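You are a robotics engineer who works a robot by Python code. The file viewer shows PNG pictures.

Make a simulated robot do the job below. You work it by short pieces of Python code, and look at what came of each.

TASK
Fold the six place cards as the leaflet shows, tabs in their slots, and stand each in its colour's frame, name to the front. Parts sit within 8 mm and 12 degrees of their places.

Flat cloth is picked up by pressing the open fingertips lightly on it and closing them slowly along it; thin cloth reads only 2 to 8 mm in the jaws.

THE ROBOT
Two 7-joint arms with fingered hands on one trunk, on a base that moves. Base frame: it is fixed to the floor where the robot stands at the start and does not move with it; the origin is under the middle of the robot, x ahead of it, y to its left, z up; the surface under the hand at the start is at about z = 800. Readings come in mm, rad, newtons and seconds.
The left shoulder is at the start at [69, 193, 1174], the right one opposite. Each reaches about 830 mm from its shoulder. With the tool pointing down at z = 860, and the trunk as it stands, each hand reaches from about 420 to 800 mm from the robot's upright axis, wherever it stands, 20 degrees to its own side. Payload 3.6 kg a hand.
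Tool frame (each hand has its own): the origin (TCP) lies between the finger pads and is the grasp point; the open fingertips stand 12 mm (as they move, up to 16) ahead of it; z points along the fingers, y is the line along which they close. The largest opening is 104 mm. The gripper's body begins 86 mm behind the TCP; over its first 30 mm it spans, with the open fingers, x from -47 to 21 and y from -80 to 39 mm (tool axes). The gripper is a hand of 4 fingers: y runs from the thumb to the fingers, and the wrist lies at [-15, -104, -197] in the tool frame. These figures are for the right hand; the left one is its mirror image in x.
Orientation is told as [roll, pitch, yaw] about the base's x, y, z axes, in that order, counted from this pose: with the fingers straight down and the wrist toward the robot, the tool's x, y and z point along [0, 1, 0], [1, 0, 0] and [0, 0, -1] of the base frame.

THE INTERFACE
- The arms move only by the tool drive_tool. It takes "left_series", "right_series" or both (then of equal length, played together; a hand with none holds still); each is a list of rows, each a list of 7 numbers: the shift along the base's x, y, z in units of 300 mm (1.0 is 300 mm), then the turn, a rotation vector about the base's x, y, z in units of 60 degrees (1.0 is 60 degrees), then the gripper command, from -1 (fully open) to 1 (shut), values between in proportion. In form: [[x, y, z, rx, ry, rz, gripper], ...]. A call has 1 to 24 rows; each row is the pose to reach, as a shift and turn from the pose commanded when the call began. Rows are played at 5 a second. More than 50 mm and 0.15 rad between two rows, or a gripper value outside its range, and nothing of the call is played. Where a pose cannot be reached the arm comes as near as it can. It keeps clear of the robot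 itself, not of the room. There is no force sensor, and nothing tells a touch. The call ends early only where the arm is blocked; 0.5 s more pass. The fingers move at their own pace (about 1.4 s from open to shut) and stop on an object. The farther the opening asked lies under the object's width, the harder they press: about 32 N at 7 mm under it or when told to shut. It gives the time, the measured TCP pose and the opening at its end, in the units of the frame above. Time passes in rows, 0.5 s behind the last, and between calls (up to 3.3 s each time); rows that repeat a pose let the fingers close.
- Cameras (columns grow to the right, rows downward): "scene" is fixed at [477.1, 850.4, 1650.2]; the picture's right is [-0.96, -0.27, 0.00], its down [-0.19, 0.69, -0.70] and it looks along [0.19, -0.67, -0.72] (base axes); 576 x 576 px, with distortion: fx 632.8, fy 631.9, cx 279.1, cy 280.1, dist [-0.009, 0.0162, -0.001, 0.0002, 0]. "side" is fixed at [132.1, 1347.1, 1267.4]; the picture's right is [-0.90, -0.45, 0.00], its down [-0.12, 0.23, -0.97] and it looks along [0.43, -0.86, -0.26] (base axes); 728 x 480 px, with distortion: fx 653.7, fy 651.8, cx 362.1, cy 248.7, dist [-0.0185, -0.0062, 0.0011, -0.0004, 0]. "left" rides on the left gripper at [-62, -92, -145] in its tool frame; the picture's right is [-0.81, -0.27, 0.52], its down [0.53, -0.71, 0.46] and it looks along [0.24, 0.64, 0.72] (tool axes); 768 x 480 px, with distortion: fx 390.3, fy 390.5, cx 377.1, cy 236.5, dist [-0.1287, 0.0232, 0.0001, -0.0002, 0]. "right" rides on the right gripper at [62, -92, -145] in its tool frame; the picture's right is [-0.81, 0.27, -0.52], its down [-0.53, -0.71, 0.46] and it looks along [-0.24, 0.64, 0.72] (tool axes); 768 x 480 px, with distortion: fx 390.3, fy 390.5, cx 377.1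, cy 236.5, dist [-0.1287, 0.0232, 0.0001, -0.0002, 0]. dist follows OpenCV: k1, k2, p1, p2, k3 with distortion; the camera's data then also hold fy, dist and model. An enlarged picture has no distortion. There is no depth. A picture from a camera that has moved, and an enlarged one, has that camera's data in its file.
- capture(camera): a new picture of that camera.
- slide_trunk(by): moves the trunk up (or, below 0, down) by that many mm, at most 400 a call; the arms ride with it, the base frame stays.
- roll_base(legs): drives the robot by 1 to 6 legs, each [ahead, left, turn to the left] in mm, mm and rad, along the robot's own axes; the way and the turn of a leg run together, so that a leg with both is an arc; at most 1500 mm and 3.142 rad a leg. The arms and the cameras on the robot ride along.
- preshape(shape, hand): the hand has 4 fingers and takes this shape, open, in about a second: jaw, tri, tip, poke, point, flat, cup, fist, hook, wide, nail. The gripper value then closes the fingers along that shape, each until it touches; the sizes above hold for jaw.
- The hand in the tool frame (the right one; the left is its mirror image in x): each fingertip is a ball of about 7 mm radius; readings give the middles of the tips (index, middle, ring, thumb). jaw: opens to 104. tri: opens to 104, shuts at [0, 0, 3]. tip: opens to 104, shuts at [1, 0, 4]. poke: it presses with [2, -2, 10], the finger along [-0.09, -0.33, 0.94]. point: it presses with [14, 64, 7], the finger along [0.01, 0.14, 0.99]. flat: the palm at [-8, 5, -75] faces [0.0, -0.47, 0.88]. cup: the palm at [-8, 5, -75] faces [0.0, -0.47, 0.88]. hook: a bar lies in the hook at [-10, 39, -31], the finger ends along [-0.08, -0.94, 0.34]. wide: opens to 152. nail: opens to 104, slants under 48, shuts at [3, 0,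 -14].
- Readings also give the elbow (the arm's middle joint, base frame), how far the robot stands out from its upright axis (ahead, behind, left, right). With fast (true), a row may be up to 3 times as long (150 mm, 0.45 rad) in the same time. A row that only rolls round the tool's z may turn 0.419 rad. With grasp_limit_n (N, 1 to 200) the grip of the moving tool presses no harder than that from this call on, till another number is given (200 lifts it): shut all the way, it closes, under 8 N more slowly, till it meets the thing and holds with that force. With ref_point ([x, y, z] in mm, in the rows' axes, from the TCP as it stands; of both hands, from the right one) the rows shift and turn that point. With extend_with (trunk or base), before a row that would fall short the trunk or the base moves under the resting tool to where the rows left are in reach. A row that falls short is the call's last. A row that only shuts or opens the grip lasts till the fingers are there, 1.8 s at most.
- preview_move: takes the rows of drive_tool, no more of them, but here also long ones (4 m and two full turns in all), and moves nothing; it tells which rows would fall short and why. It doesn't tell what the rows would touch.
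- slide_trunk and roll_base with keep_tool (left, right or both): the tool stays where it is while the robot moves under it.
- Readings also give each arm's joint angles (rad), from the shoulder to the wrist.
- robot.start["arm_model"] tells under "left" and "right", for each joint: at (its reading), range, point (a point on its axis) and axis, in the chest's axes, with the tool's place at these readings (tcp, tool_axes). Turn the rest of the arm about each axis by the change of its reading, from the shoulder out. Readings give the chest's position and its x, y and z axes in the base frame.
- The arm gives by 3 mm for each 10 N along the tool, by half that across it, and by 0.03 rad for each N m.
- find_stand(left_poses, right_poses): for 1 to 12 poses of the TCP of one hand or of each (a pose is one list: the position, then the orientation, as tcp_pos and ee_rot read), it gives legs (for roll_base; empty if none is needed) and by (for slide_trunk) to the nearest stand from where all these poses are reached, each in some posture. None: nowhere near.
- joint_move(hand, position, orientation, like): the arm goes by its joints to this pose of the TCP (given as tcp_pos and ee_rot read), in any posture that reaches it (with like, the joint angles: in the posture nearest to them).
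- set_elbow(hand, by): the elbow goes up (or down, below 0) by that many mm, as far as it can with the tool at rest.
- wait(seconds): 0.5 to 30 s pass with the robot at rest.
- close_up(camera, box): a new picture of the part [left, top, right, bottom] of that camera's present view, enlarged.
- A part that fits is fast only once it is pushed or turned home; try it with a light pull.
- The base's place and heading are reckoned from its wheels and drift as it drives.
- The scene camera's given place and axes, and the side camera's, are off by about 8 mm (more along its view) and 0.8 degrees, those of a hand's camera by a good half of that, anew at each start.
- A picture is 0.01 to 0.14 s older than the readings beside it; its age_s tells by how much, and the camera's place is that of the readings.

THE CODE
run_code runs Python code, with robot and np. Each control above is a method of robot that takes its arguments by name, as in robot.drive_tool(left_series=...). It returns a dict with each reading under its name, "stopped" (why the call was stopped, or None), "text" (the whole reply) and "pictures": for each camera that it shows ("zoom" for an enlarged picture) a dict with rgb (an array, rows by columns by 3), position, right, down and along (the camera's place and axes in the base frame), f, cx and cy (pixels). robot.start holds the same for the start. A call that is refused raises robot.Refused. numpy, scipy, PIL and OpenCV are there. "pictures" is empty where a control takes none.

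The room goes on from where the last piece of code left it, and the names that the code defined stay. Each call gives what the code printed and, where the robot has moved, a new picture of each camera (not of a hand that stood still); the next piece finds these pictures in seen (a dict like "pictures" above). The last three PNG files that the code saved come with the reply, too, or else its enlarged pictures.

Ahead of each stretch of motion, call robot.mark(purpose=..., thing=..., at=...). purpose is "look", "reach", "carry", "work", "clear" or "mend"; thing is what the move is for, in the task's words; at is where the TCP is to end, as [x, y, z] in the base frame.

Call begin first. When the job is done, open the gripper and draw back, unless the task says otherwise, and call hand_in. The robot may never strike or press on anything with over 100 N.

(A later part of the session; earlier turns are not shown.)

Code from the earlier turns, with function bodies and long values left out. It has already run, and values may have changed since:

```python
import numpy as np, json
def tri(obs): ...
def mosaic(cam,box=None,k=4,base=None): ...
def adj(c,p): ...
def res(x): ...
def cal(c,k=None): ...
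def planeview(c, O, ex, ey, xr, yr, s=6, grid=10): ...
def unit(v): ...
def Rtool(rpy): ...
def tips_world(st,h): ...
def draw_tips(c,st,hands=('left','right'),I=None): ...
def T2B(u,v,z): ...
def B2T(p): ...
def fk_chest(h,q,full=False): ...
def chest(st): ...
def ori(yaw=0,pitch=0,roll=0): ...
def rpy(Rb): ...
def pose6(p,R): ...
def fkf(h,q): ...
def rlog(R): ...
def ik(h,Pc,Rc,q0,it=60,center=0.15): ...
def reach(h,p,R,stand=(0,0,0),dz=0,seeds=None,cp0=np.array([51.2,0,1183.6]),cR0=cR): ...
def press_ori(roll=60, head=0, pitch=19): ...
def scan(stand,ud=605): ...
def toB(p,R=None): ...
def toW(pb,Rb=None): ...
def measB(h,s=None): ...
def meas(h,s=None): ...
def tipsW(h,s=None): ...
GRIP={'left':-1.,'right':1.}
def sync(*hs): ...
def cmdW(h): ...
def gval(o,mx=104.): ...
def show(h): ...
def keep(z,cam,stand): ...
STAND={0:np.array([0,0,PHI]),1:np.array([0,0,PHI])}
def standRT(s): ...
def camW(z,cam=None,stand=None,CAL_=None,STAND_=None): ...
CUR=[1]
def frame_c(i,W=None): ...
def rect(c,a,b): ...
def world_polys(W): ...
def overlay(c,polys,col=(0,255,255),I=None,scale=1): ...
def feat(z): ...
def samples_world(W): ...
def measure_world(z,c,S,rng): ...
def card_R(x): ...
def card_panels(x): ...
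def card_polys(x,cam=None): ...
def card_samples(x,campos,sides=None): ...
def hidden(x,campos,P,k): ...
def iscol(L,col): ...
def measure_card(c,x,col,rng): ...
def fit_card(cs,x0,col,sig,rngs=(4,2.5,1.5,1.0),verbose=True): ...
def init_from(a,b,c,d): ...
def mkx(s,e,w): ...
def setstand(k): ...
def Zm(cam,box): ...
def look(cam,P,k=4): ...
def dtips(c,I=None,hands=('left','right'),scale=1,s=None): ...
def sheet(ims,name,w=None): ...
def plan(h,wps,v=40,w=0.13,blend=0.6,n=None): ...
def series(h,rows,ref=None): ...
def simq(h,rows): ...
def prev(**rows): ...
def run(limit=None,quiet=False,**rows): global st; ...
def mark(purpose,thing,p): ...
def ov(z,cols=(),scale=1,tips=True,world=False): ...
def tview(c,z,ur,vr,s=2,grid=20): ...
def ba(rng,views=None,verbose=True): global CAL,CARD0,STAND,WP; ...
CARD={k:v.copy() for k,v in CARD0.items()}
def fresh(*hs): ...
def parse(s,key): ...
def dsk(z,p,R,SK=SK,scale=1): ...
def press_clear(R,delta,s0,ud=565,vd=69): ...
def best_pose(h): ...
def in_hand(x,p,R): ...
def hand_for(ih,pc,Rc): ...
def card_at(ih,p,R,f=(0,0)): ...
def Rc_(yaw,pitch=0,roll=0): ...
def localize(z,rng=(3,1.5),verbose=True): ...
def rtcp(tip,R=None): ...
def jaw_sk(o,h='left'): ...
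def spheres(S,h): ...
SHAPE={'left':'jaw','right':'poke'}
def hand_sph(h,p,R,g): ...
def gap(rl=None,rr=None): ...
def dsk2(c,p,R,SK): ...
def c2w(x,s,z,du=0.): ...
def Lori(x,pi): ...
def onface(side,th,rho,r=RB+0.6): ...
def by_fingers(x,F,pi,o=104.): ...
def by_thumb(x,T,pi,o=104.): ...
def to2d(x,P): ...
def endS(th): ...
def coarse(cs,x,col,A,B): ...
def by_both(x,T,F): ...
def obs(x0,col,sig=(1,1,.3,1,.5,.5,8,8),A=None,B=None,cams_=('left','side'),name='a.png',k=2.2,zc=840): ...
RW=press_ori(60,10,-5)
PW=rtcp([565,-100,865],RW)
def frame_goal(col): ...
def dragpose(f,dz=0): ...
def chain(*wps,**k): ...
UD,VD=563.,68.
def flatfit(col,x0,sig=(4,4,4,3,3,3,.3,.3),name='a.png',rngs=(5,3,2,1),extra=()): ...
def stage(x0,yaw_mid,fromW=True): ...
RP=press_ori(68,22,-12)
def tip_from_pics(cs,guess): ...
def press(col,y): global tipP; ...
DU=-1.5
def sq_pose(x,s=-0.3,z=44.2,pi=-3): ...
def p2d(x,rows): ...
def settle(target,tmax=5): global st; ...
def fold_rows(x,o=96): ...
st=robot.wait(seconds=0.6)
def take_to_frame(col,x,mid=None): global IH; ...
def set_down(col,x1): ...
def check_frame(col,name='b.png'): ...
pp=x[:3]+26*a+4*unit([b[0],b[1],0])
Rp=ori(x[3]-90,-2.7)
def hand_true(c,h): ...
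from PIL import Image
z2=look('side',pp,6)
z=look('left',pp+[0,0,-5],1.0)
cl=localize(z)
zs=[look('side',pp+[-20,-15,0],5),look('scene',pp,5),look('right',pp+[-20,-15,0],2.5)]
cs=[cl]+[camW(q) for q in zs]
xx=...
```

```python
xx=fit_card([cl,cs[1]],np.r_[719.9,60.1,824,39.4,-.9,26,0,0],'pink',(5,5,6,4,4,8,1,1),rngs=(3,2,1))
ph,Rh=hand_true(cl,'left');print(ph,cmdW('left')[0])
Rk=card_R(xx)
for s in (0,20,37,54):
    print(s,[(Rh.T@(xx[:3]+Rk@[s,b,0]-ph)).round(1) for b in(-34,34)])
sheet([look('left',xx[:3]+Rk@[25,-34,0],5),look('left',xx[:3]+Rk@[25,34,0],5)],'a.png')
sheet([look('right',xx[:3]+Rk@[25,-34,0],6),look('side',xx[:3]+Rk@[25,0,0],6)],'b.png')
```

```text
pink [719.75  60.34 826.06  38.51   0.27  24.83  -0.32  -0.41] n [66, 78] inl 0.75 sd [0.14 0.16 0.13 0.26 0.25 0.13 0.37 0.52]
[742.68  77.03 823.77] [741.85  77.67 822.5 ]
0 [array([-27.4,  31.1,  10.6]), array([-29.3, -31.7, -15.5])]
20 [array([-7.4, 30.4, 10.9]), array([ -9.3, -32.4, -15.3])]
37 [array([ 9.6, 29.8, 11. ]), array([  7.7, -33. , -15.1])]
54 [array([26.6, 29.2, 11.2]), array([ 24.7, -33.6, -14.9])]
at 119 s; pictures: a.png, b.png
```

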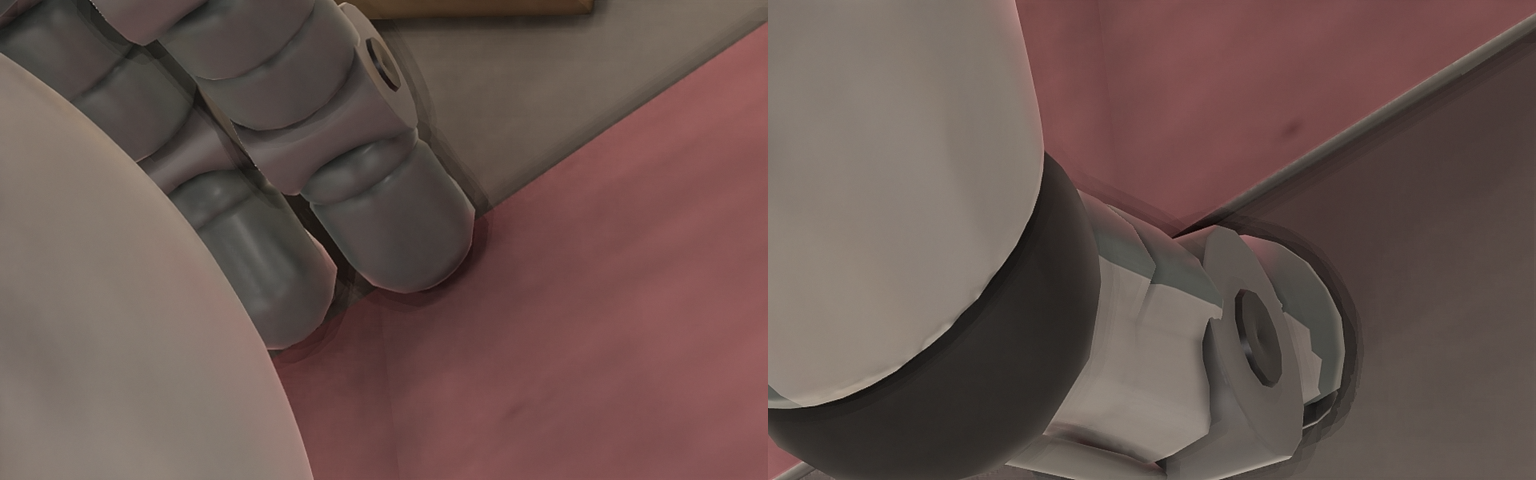

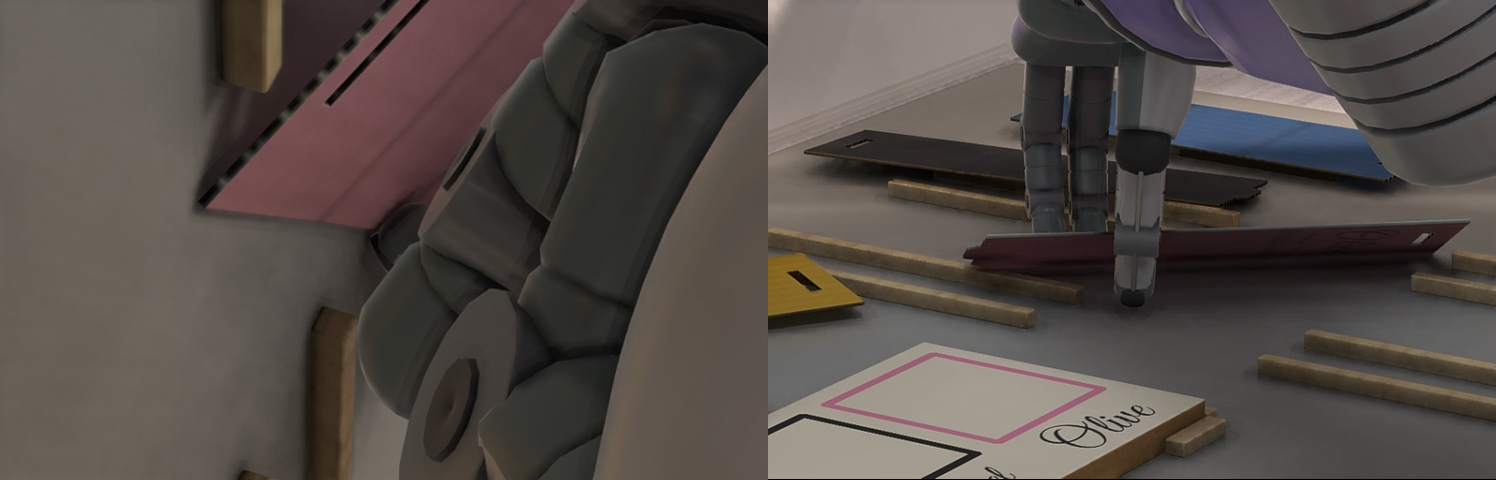

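```python
IH=in_hand(xx,*cmdW('left'))
mark('carry','pink place card',[UD,40,826])
run(left=plan('left',[(pp+[0,0,8],Rp,None,4),(pp+[0,0,26],Rp,None,10)]))
fresh();print(st['left_fingertips'])
y=flatfit('pink',card_at(IH,*cmdW('left')),sig=(4,4,4,3,4,4,.5,.5),extra=('left',))
```

```text
left tcp [739.   77.8 847.9] dev [-2.9  0.1 -0.6] [ 0.01 -0.42  0.27] open 39.6 q [1.503, 0.316, -1.052, 1.3, 1.052, -1.112, -0.143]
[[-5.7, 27.9, 3.9], [11.3, 28.2, 4.1], [27.4, 29.0, 0.9], [-0.5, -28.7, 3.5]]
localize left 58 [1.4 0.1 0.6] [0.01 0.03 0.03]
pink [727.81  60.6  830.44  40.01  -5.82  30.57  -4.3    9.39] n [58, 13, 9] inl 0.65 sd [0.37 0.31 0.22 0.35 0.39 0.25 0.71 0.66]
at 120 s; pictures: scene, left, side, a.png
```

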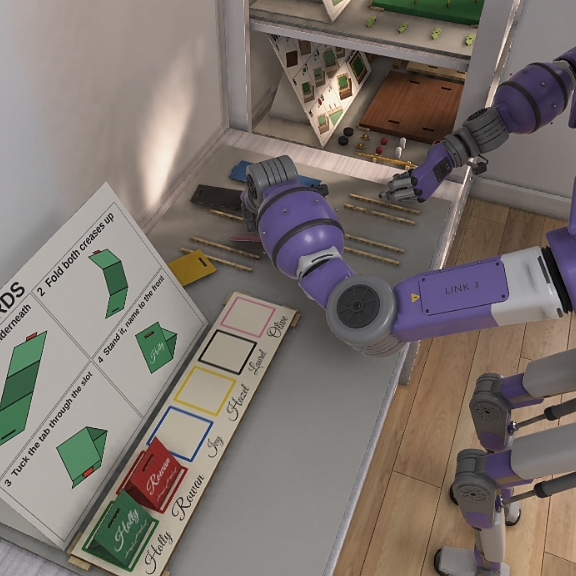

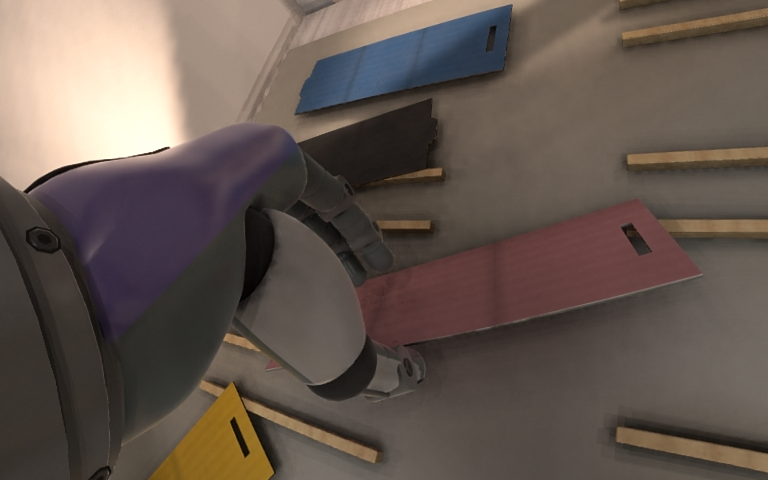

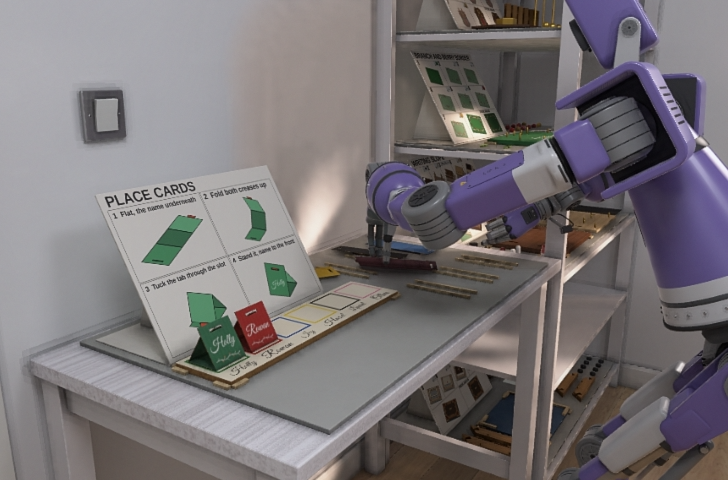

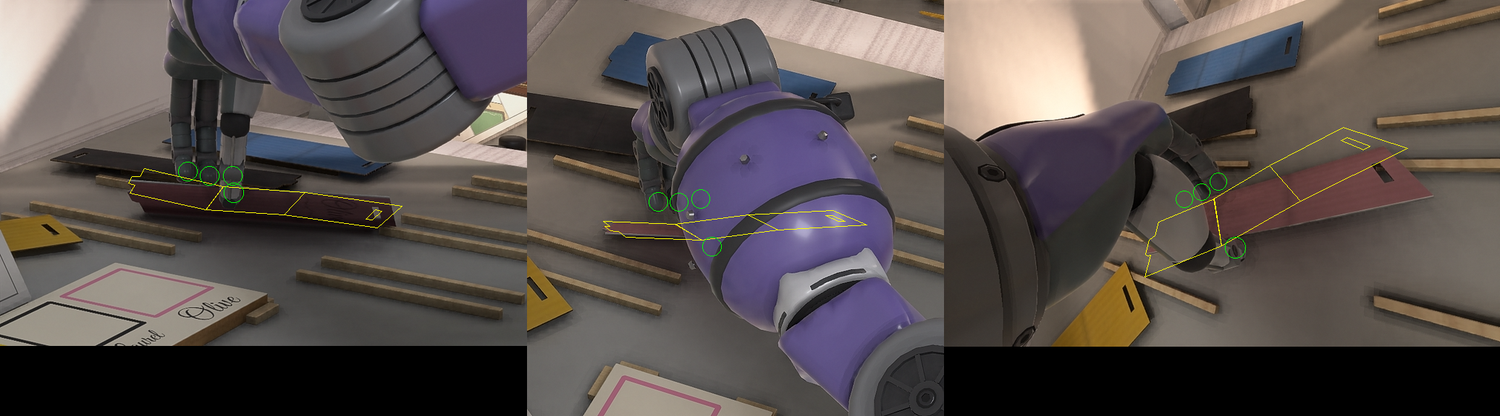

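```python
z=look('left',pp,1.0);cl=localize(z)
zs=[look('side',pp+[-20,-15,0],5),look('scene',pp,5),look('right',pp+[-20,-15,0],2.5)]
cs=[cl]+[camW(q) for q in zs]
for ya in (22,27,32):
  for ro in (25,35):
    xx=fit_card([cl,cs[1]],np.r_[725,65,828,ya,-2,ro,0,0],'pink',(6,6,6,6,4,8,.3,.3),rngs=(10,6,4,2,1))
sheet([dtips(c,overlay(c,card_polys(xx,c),(255,255,0))) for c in cs[:2]],'a.png',1600)
sheet([zs[0],zs[2]],'b.png',1600)
```

```text
localize left 60 [1.3 0.1 0.6] [ 0.01 -0.    0.05]
pink [727.41  64.65 831.24  21.19  -0.39  32.01  -0.09   0.06] n [49, 86] inl 0.83 sd [0.12 0.22 0.13 0.2  0.14 0.14 0.25 0.27]
pink [727.38  64.7  831.26  21.21  -0.4   32.03  -0.09   0.06] n [49, 86] inl 0.82 sd [0.12 0.23 0.13 0.2  0.14 0.14 0.25 0.27]
pink [727.34  64.84 831.28  21.28  -0.42  32.    -0.05   0.1 ] n [47, 86] inl 0.83 sd [0.12 0.25 0.13 0.21 0.14 0.15 0.25 0.29]
pink [727.38  64.7  831.26  21.22  -0.4   32.03  -0.09   0.06] n [49, 86] inl 0.82 sd [0.12 0.23 0.13 0.2  0.14 0.14 0.25 0.27]
pink [727.41  64.65 831.24  21.2   -0.39  32.01  -0.09   0.07] n [47, 86] inl 0.82 sd [0.13 0.26 0.13 0.21 0.14 0.15 0.26 0.28]
pink [727.38  64.7  831.26  21.21  -0.4   32.03  -0.09   0.06] n [49, 86] inl 0.82 sd [0.12 0.23 0.13 0.2  0.14 0.14 0.26 0.27]
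at 120 s; pictures: a.png, b.png
```

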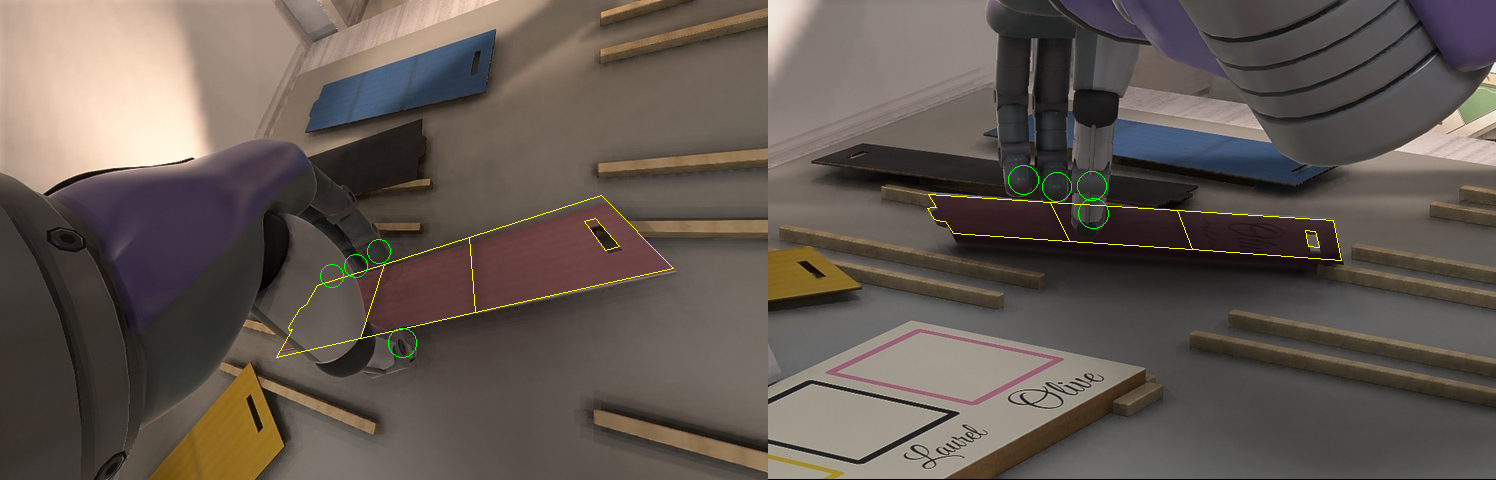

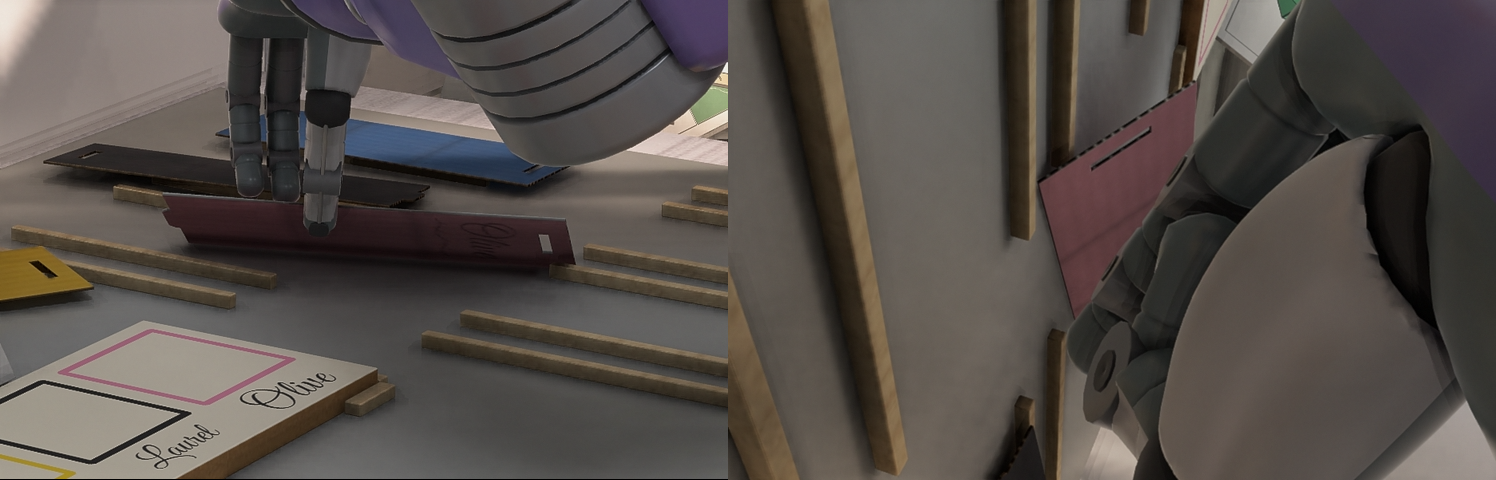

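```python
xa=fit_card([cl],np.r_[727,65,828,21,0,33,0,0],'pink',(6,6,6,6,4,8,.3,.3),rngs=(4,2,1))
for q in (xa,xx):
    Rk=card_R(q);print([ (q[:3]+Rk@[s,b,0]).round(1) for s in(-102,88) for b in(-34,34)])
ph,Rh=hand_true(cl,'left');print(ph,cmdW('left')[0])
T=ph+np.array(st['left_fingertips'])@Rh.T;print(T)
Rk=card_R(xa);lo=xa[:3]+Rk@[0,-34,0];Ry=Rc_(xa[3]);print(lo,((T-lo)@Ry).round(1))
print(((T-xa[:3])@Rk).round(1))
```

```text
pink [726.75  64.18 828.71  19.84  -0.09  35.42   0.66   0.07] n [65] inl 0.92 sd [0.22 0.9  1.94 0.27 0.47 0.47 0.6  0.32]
[array([640.2,   3.5, 808.8]), array([621.4,  55.6, 848.3]), array([819. ,  68. , 809.1]), array([800.1, 120.1, 848.6])]
[array([642.8,   1. , 812.5]), array([621.7,  54.6, 848.6]), array([820. ,  69.7, 813.8]), array([798.9, 123.4, 849.9])]
[741.65  76.83 849.29] [741.85  77.67 848.5 ]
[[753.57  51.18 844.19]
 [767.42  61.06 844.09]
 [780.9   69.87 847.35]
 [724.12  99.72 846.99]]
[736.18  38.13 809.01] [[20.8  6.4 35.2]
 [37.2 11.  35.1]
 [52.8 14.7 38.3]
 [ 9.6 62.  38. ]]
[[20.8 -8.4 25. ]
 [37.2 -4.8 22.2]
 [52.9  0.1 22.7]
 [ 9.6 38.5 -5. ]]
at 120 s; pictures: none, as the robot has not moved
```

```python
off=ph-cmdW('left')[0]
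rows=[]
angs=np.linspace(31.5,9,9)[1:]
for i,an in enumerate(angs):
    f=(i+1)/8;o=42+4*(i+1);R=ori(-53.6+f*(19.84-90+53.6),-2.7+f*7.7)
    r=72.0
    Tt=lo+Ry@[9.6+2*f,r*np.cos(np.radians(an)),r*np.sin(np.radians(an))]
    rows.append((Tt-R@[0,-7-o/2,3]-off,R,gval(o)))
for b,o in((74,78),(77,82),(80,82)):
    Tt=lo+Ry@[11.6,b,11.3];rows.append((Tt-R@[0,-7-o/2,3]-off,R,gval(o)))
for p,R_,g in rows: print(p.round(1),(p+off+R_@[-6,7+52*(1-g)/2,4]).round(1))
mark('mend','pink place card (slipped; lay it flat)',rows[-1][0])
run(left=rows);fresh()
z=look('left',pp,1.0);cl=localize(z);zs=[look('side',pp+[-20,-15,0],5)]
y=fit_card([cl],np.r_[724.5,70,815.6,20,0,2,0,0],'pink',(6,6,3,6,3,6,.3,.3),rngs=(8,5,3,2,1))
sheet([dtips(c,overlay(c,card_polys(y,c),(255,255,0))) for c in [cl,camW(zs[0])]],'a.png',1600)
```

```text
[741.2  76.9 844.9] [752.9  48.  840.7]
[741.   76.2 842.2] [752.8  45.2 838.6]
[740.7  75.4 839.5] [752.4  42.2 836.4]
[740.4  74.4 836.9] [751.9  38.9 834.4]
[739.9  73.2 834.2] [751.   35.5 832.4]
[739.3  71.9 831.5] [750.   32.  830.5]
[738.7  70.4 828.9] [748.7  28.2 828.7]
[737.9  68.8 826.3] [747.1  24.4 826.9]
[737.6  69.7 826.5] [747.5  23.3 827.3]
[737.3  70.6 826.7] [747.8  22.4 827.7]
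[736.3  73.4 826.7] [746.8  25.2 827.7]
left tcp [733.7  73.2 827.9] dev [-2.6 -0.3  1.2] [ 0.18 -0.12  0.39] open 84.9 q [1.449, 0.332, -1.018, 1.201, 1.335, -1.014, -0.641]
localize left 74 [ 0.9 -0.4  1.2] [-0.29 -0.07  0.09]
pink [726.41  65.29 815.9   21.3   -0.08   0.57   0.72   0.07] n [72] inl 0.99 sd [0.25 0.4  0.46 0.24 0.53 0.38 0.57 0.31]
at 123 s; pictures: scene, left, side, a.png
```

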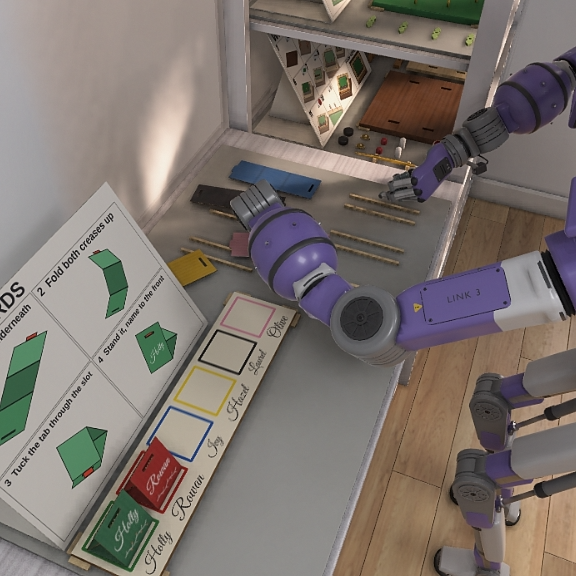

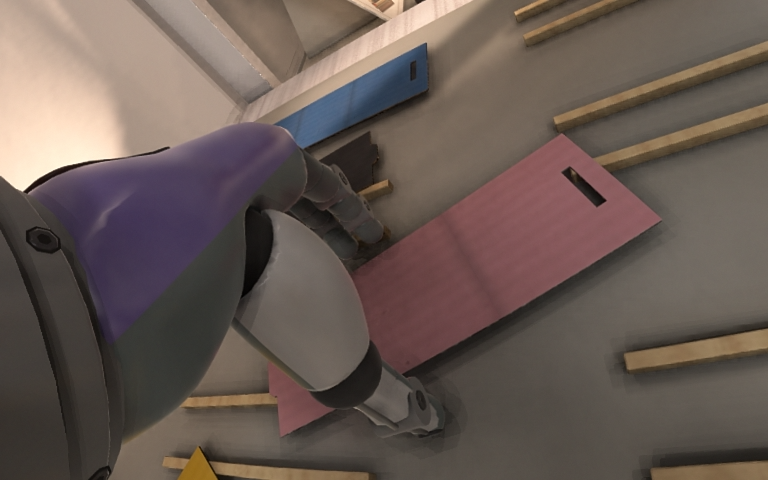

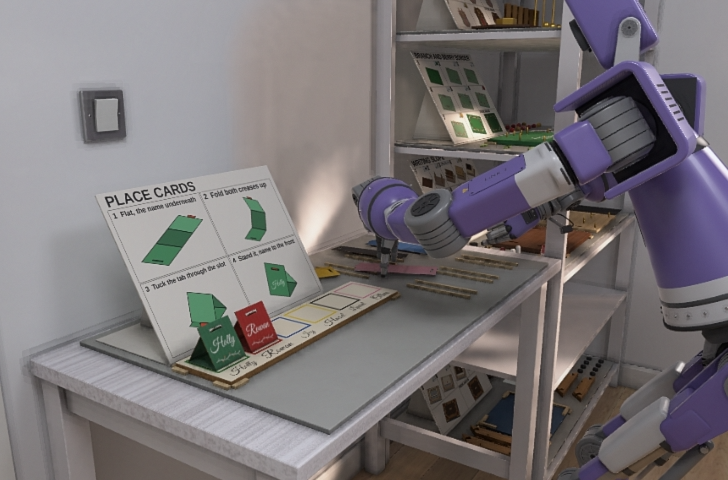

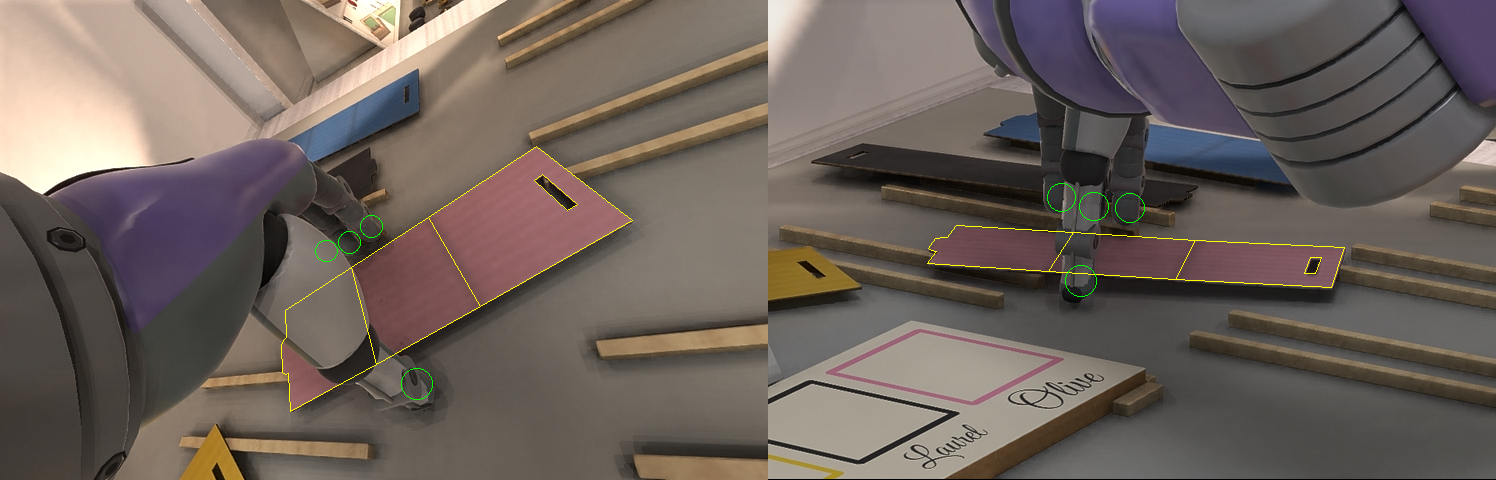

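```python
CARD['pink']=y.copy()
ph,Rh=hand_true(cl,'left');off=ph-cmdW('left')[0];print(off,np.degrees(rlog(Rh@cmdW('left')[1].T)))
Rk=Rc_(y[3]);Rp=ori(y[3]-90,0)
pp=y[:3]+Rk@[-24,1,0]-off*0.6;pp[2]=822.2
mark('reach','pink place card',pp)
run(left=plan('left',[(pp+Rk@[6,0,4.5],Rp,gval(78),12),(pp,Rp,gval(78),5)]))
run(left=[(pp,Rp,gval(42))],limit=5)
print(st['left_fingertips']);fresh()
z=look('left',pp,1.0);cl=localize(z);zs=[look('side',pp,5)]
y=fit_card([cl],y,'pink',(6,6,3,6,3,6,.3,.3),rngs=(8,5,3,2,1))
sheet([dtips(c,overlay(c,card_polys(y,c),(255,255,0))) for c in [cl,camW(zs[0])]],'a.png',1600)
```

```text
[-0.21  0.44  1.49] [ 0.13 -0.23  0.36]
left tcp [701.5  56.2 822. ] dev [-2.3 -1.  -0.2] [-0.28 -0.54  0.01] open 82.0 q [1.438, 0.337, -1.08, 1.349, 1.196, -1.051, -0.421]
left tcp [700.7  55.2 821.9] dev [-3.2 -2.  -0.3] [-0.25 -0.16 -0.11] open 47.1 q [1.438, 0.333, -1.082, 1.344, 1.199, -1.054, -0.422]
[[-5.7, 29.3, 3.7], [11.0, 32.2, 3.0], [26.4, 29.1, 0.3], [0.1, -31.1, 3.0]]
localize left 66 [ 2.5 -0.5  1.4] [-0.27 -0.02  0.1 ]
pink [725.4   66.33 822.05  23.99   0.08  25.65   2.01   3.33] n [71] inl 0.92 sd [0.13 0.38 0.65 0.27 0.54 0.25 0.8  0.89]
at 126 s; pictures: scene, left, side, a.png
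```

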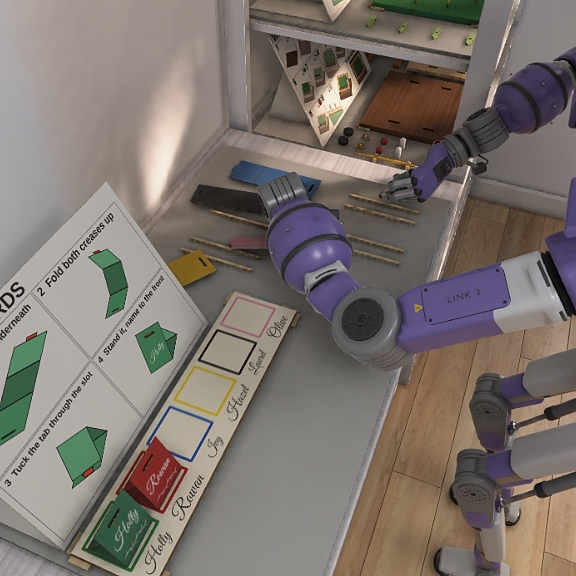

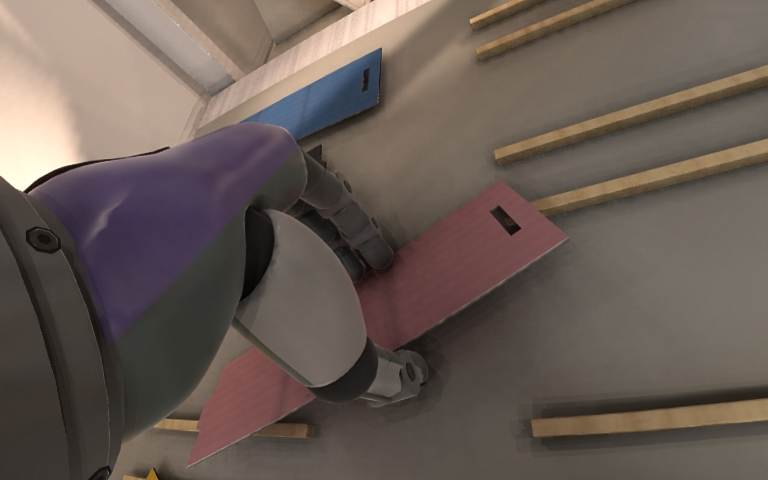

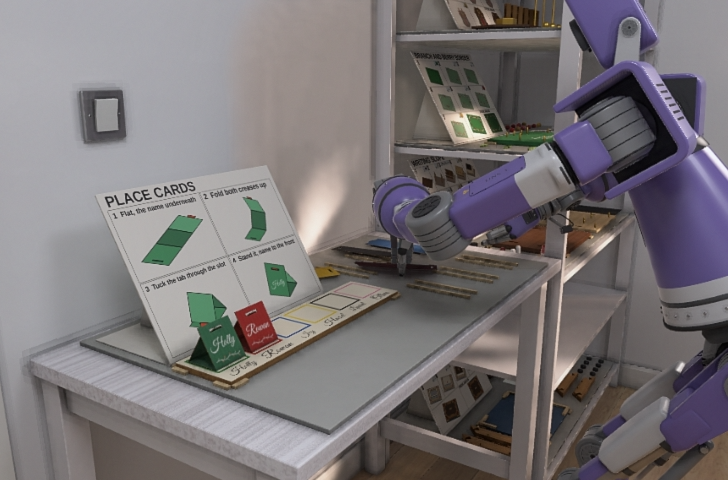

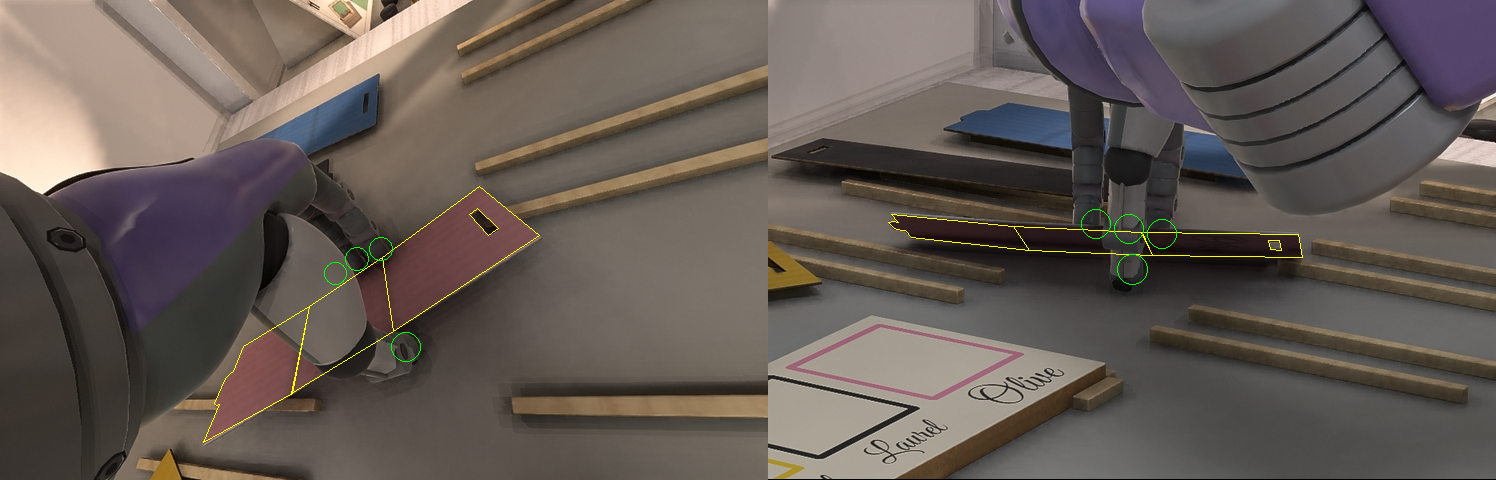

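```python
p0,R0_=cmdW('left');ty=R0_[:,1]
Rp=ori(y[3]-90-1,0)
rows=[]
for o,dz in((52,0),(57,0.5),(62,1.5),(67,3),(72,4.3),(72,4.3)):
    rows.append((p0-ty*(o-47)/2*0.75+[0,0,dz],Rp,gval(o)))
mark('mend','pink place card (tipped; level it)',rows[-1][0])
run(left=rows);print(st['left_fingertips']);fresh()
z=look('left',pp,1.0);cl=localize(z);zs=[look('side',pp,6)]
y=fit_card([cl],np.r_[724,69,815.6,24,0,3,0,0],'pink',(6,6,3,6,3,6,.3,.3),rngs=(8,5,3,2,1))
sheet([dtips(c,overlay(c,card_polys(y,c),(255,255,0))) for c in [cl,camW(zs[0])]],'a.png',1600)
ph,Rh=hand_true(cl,'left');Rk=card_R(y);print(ph,cmdW('left')[0])
for s in (-30,-13,4):
    print(s,[(Rh.T@(y[:3]+Rk@[s,b,0]-ph)).round(1) for b in(-34,34)])
```

```text
left tcp [697.3  67.1 826.3] dev [-3.1  1.2 -0.2] [-0.03 -0.08 -0.13] open 71.2 q [1.429, 0.374, -1.073, 1.401, 1.18, -1.063, -0.372]
[[-6.1, 43.2, 4.1], [10.6, 43.2, 4.0], [28.2, 43.9, 0.4], [-0.6, -43.7, 3.2]]
localize left 77 [1.1 0.1 0.9] [-0.11  0.04  0.08]
pink [721.68  69.88 816.62  31.4   -0.36   4.88   1.     0.05] n [70] inl 0.96 sd [0.14 0.31 0.46 0.19 0.39 0.29 0.59 0.31]
[699.47  66.35 827.13] [700.41  65.97 826.5 ]
-30 [array([-2.8, 43.3, 13.7]), array([-12.9, -23.7,   7.7])]
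-13 [array([14. , 40.7, 13.7]), array([  3.9, -26.2,   7.6])]
4 [array([30.8, 38.2, 13.6]), array([ 20.7, -28.8,   7.6])]
at 127 s; pictures: scene, left, side, a.png
```

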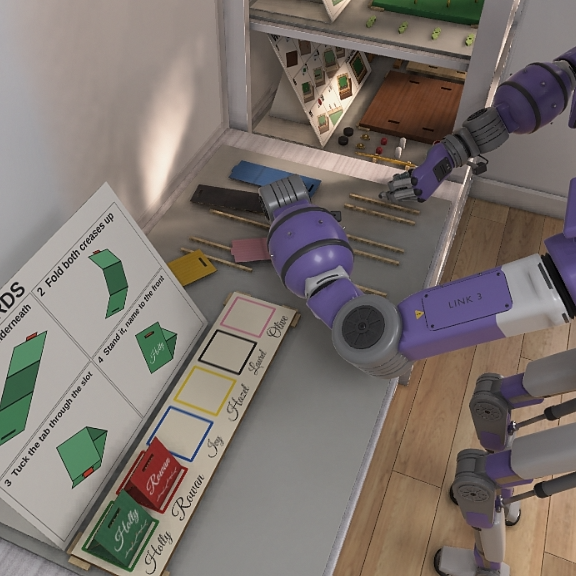

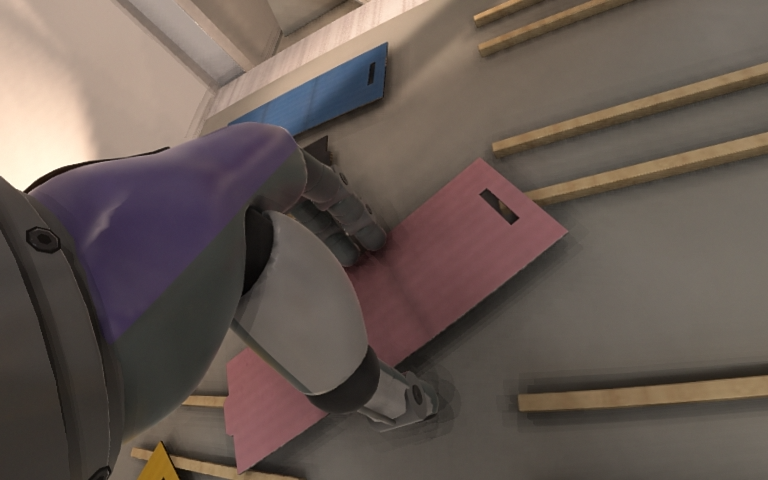

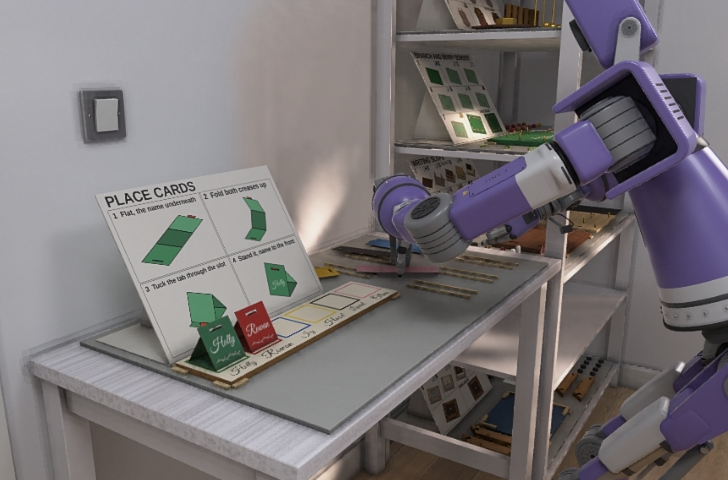

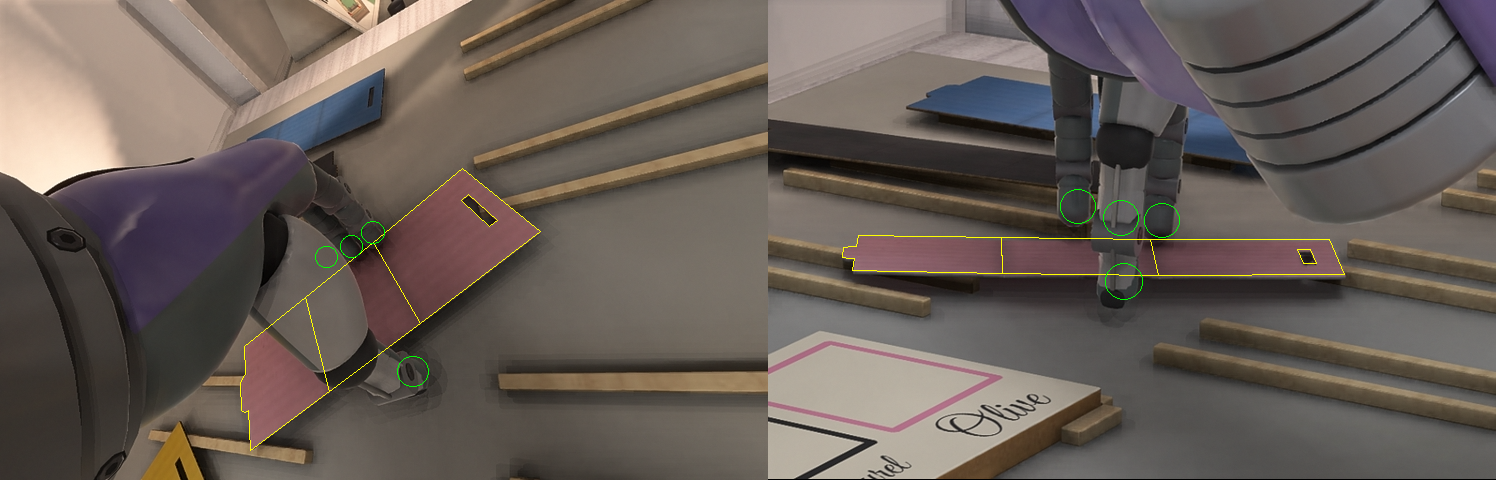

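```python
p0,R0_=cmdW('left');off=ph-p0
Rk=Rc_(y[3]);Rp=ori(y[3]-90,0.7)
pp=y[:3]+Rk@[-20,0,0]-off*0.7;pp[2]=826.3
mark('reach','pink place card',pp)
run(left=[(p0+[0,0,3],R0_,gval(72)),(p0+[0,0,6],R0_,gval(72)),((p0+pp)/2+[0,0,6],ori(y[3]-94,0.4),gval(66)),(pp+[0,0,6],Rp,gval(60))]);print(st['left_fingertips']);fresh()
z=look('left',pp,1.0);cl=localize(z);zs=[look('side',pp,6)]
y=fit_card([cl],np.r_[y[:2],815.6,y[3],0,0,0,0],'pink',(6,6,3,6,3,6,.3,.3),rngs=(5,3,2,1))
sheet([dtips(c,overlay(c,card_polys(y,c),(255,255,0))) for c in [cl,camW(zs[0])]],'a.png',1600)
ph,Rh=hand_true(cl,'left');Rk=card_R(y);print(ph,cmdW('left')[0])
for s in (-30,-13,4):
    print(s,[(Rh.T@(y[:3]+Rk@[s,b,0]-ph)).round(1) for b in(-34,34)])
sheet([look('left',y[:3]+Rk@[-20,-34,0],5),look('left',y[:3]+Rk@[-20,34,0],5)],'b.png')
```

```text
left tcp [703.1  60.  832.7] dev [-2.2  0.8  0.4] [-0.06 -0.1   0.16] open 60.5 q [1.417, 0.367, -1.07, 1.452, 1.044, -1.049, -0.148]
[[-6.2, 37.8, 4.4], [10.6, 36.9, 3.8], [27.4, 37.9, -0.5], [0.0, -38.1, 3.0]]
localize left 70 [ 2.   0.4 -0.2] [-0.16  0.    0.06]
pink [721.63  69.87 816.25  31.4    0.01   1.63   0.8    0.07] n [70] inl 0.99 sd [0.12 0.3  0.54 0.15 0.43 0.43 0.63 0.32]
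[704.77  59.08 832.62] [705.27  59.19 832.3 ]
-30 [array([-10.1,  33.3,  17.8]), array([-10. , -34.6,  14.9])]
-13 [array([ 6.9, 33.3, 17.8]), array([  7. , -34.6,  14.9])]
4 [array([23.9, 33.3, 17.8]), array([ 24. , -34.6,  15. ])]
at 129 s; pictures: scene, left, side, a.png, b.png
```

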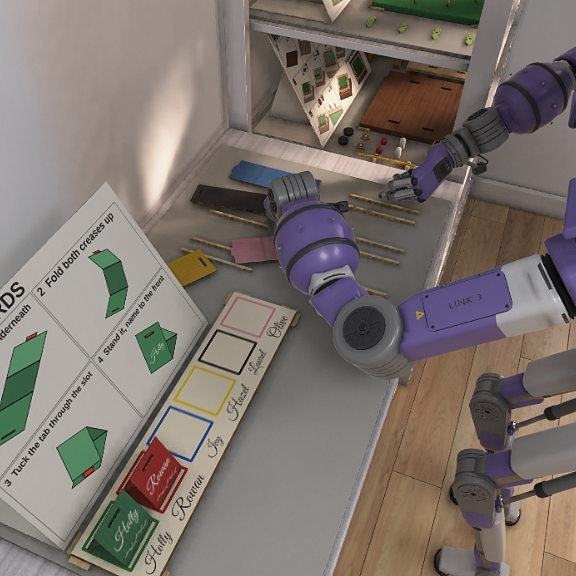

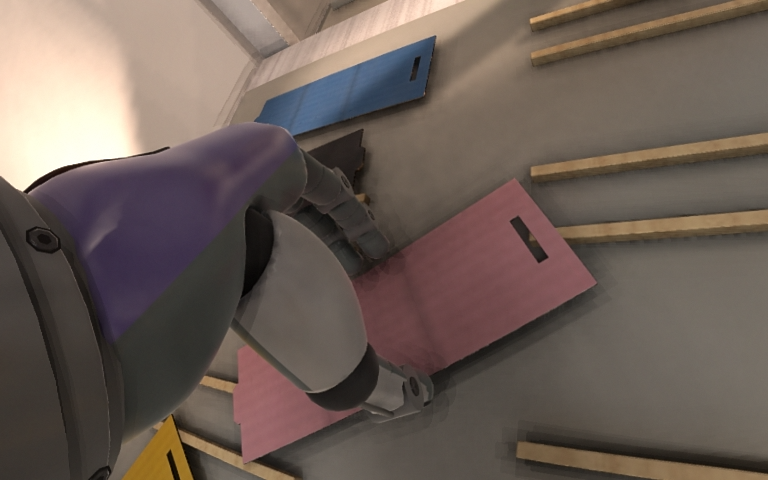

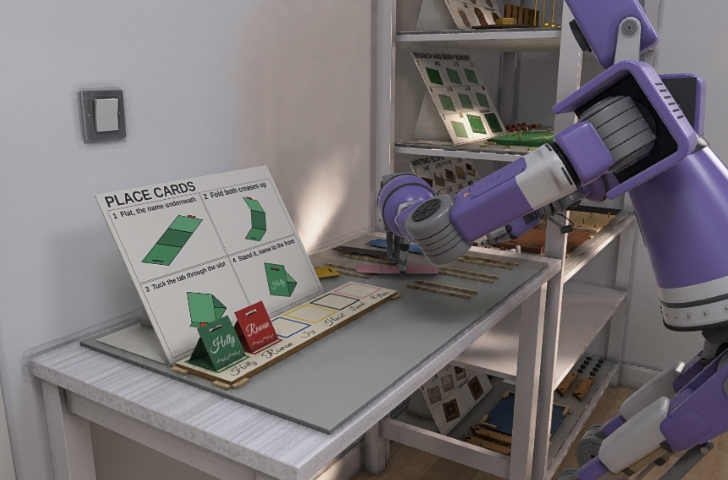

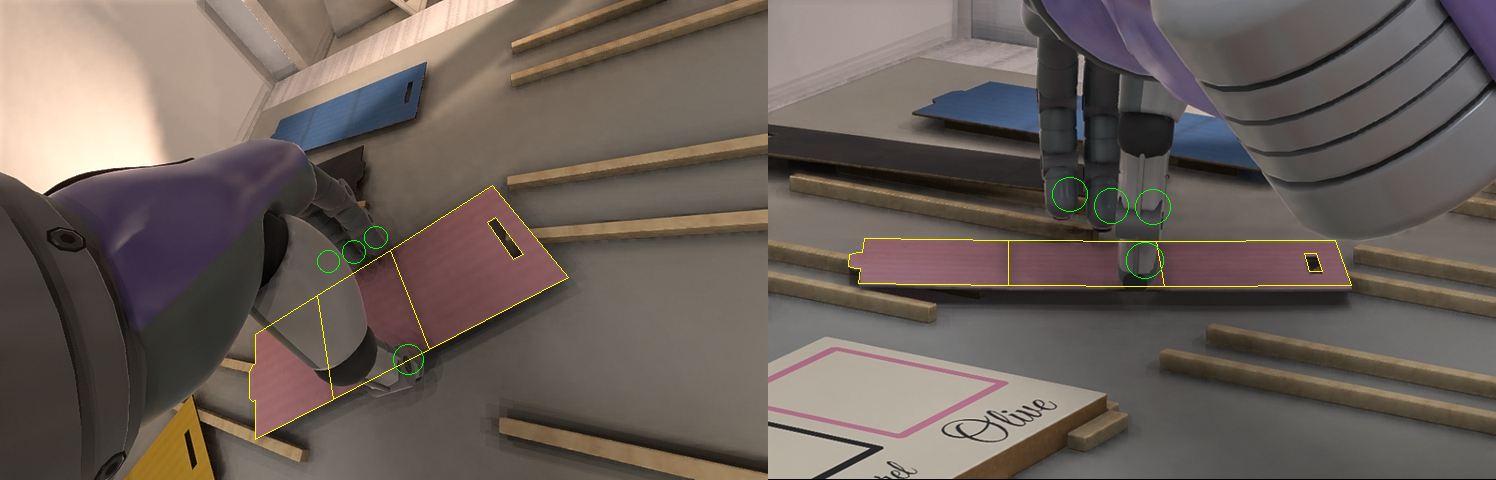

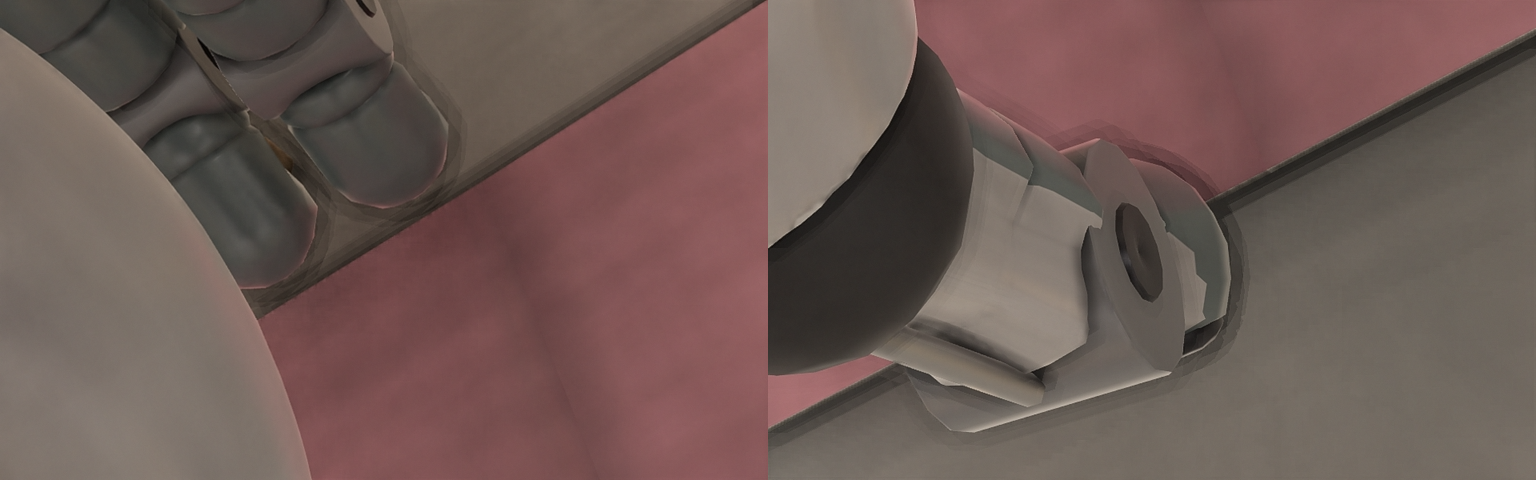

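```python
pp[2]=826.0
mark('reach','pink place card',pp)
run(left=[(pp+[0,0,3.5],Rp,gval(60)),(pp+[0,0,1.5],Rp,gval(60)),(pp,Rp,gval(60))],quiet=True)
run(left=[(pp,Rp,gval(38))],limit=5);print(st['left_fingertips']);fresh()
z=look('left',pp,1.0);cl=localize(z);zs=[look('side',pp,6)]
y=fit_card([cl],np.r_[y[:2],813,y[3],0,0,2,4],'pink',(6,6,3,6,3,6,4,6),rngs=(5,3,2,1))
sheet([dtips(c,overlay(c,card_polys(y,c),(255,255,0))) for c in [cl,camW(zs[0])]],'a.png',1600)
ph,Rh=hand_true(cl,'left');Rk=card_R(y);print(ph,cmdW('left')[0])
for s in (-30,-13,4):
    print(s,[(Rh.T@(y[:3]+Rk@[s,b,0]-ph)).round(1) for b in(-34,34)])
sheet([look('left',y[:3]+Rk@[-20,-34,0],5),look('left',y[:3]+Rk@[-20,34,0],5)],'b.png')
```

```text
left tcp [703.4  58.4 825.4] dev [-1.8 -0.7 -0.6] [-0.06 -0.1   0.16] open 50.9 q [1.408, 0.361, -1.073, 1.438, 1.04, -1.037, -0.157]
[[-6.3, 33.9, 3.7], [11.3, 34.5, 4.7], [27.6, 30.5, 0.3], [0.7, -32.2, 2.8]]
localize left 65 [ 1.9 -0.9  0.4] [-0.08 -0.06  0.07]
pink [721.28  70.28 813.55  32.89  -2.48  -0.12   6.65   2.04] n [74] inl 0.93 sd [0.13 0.28 0.63 0.18 0.84 0.4  1.02 1.51]
[704.97  58.16 826.28] [705.27  59.19 826.  ]
-30 [array([-8.9, 32.7, 14.4]), array([-10.6, -35.3,  13.6])]
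-13 [array([ 8.1, 32.3, 13.7]), array([  6.4, -35.7,  12.9])]
4 [array([25.1, 31.9, 12.9]), array([ 23.4, -36.1,  12.2])]
at 131 s; pictures: scene, left, side, a.png, b.png
```

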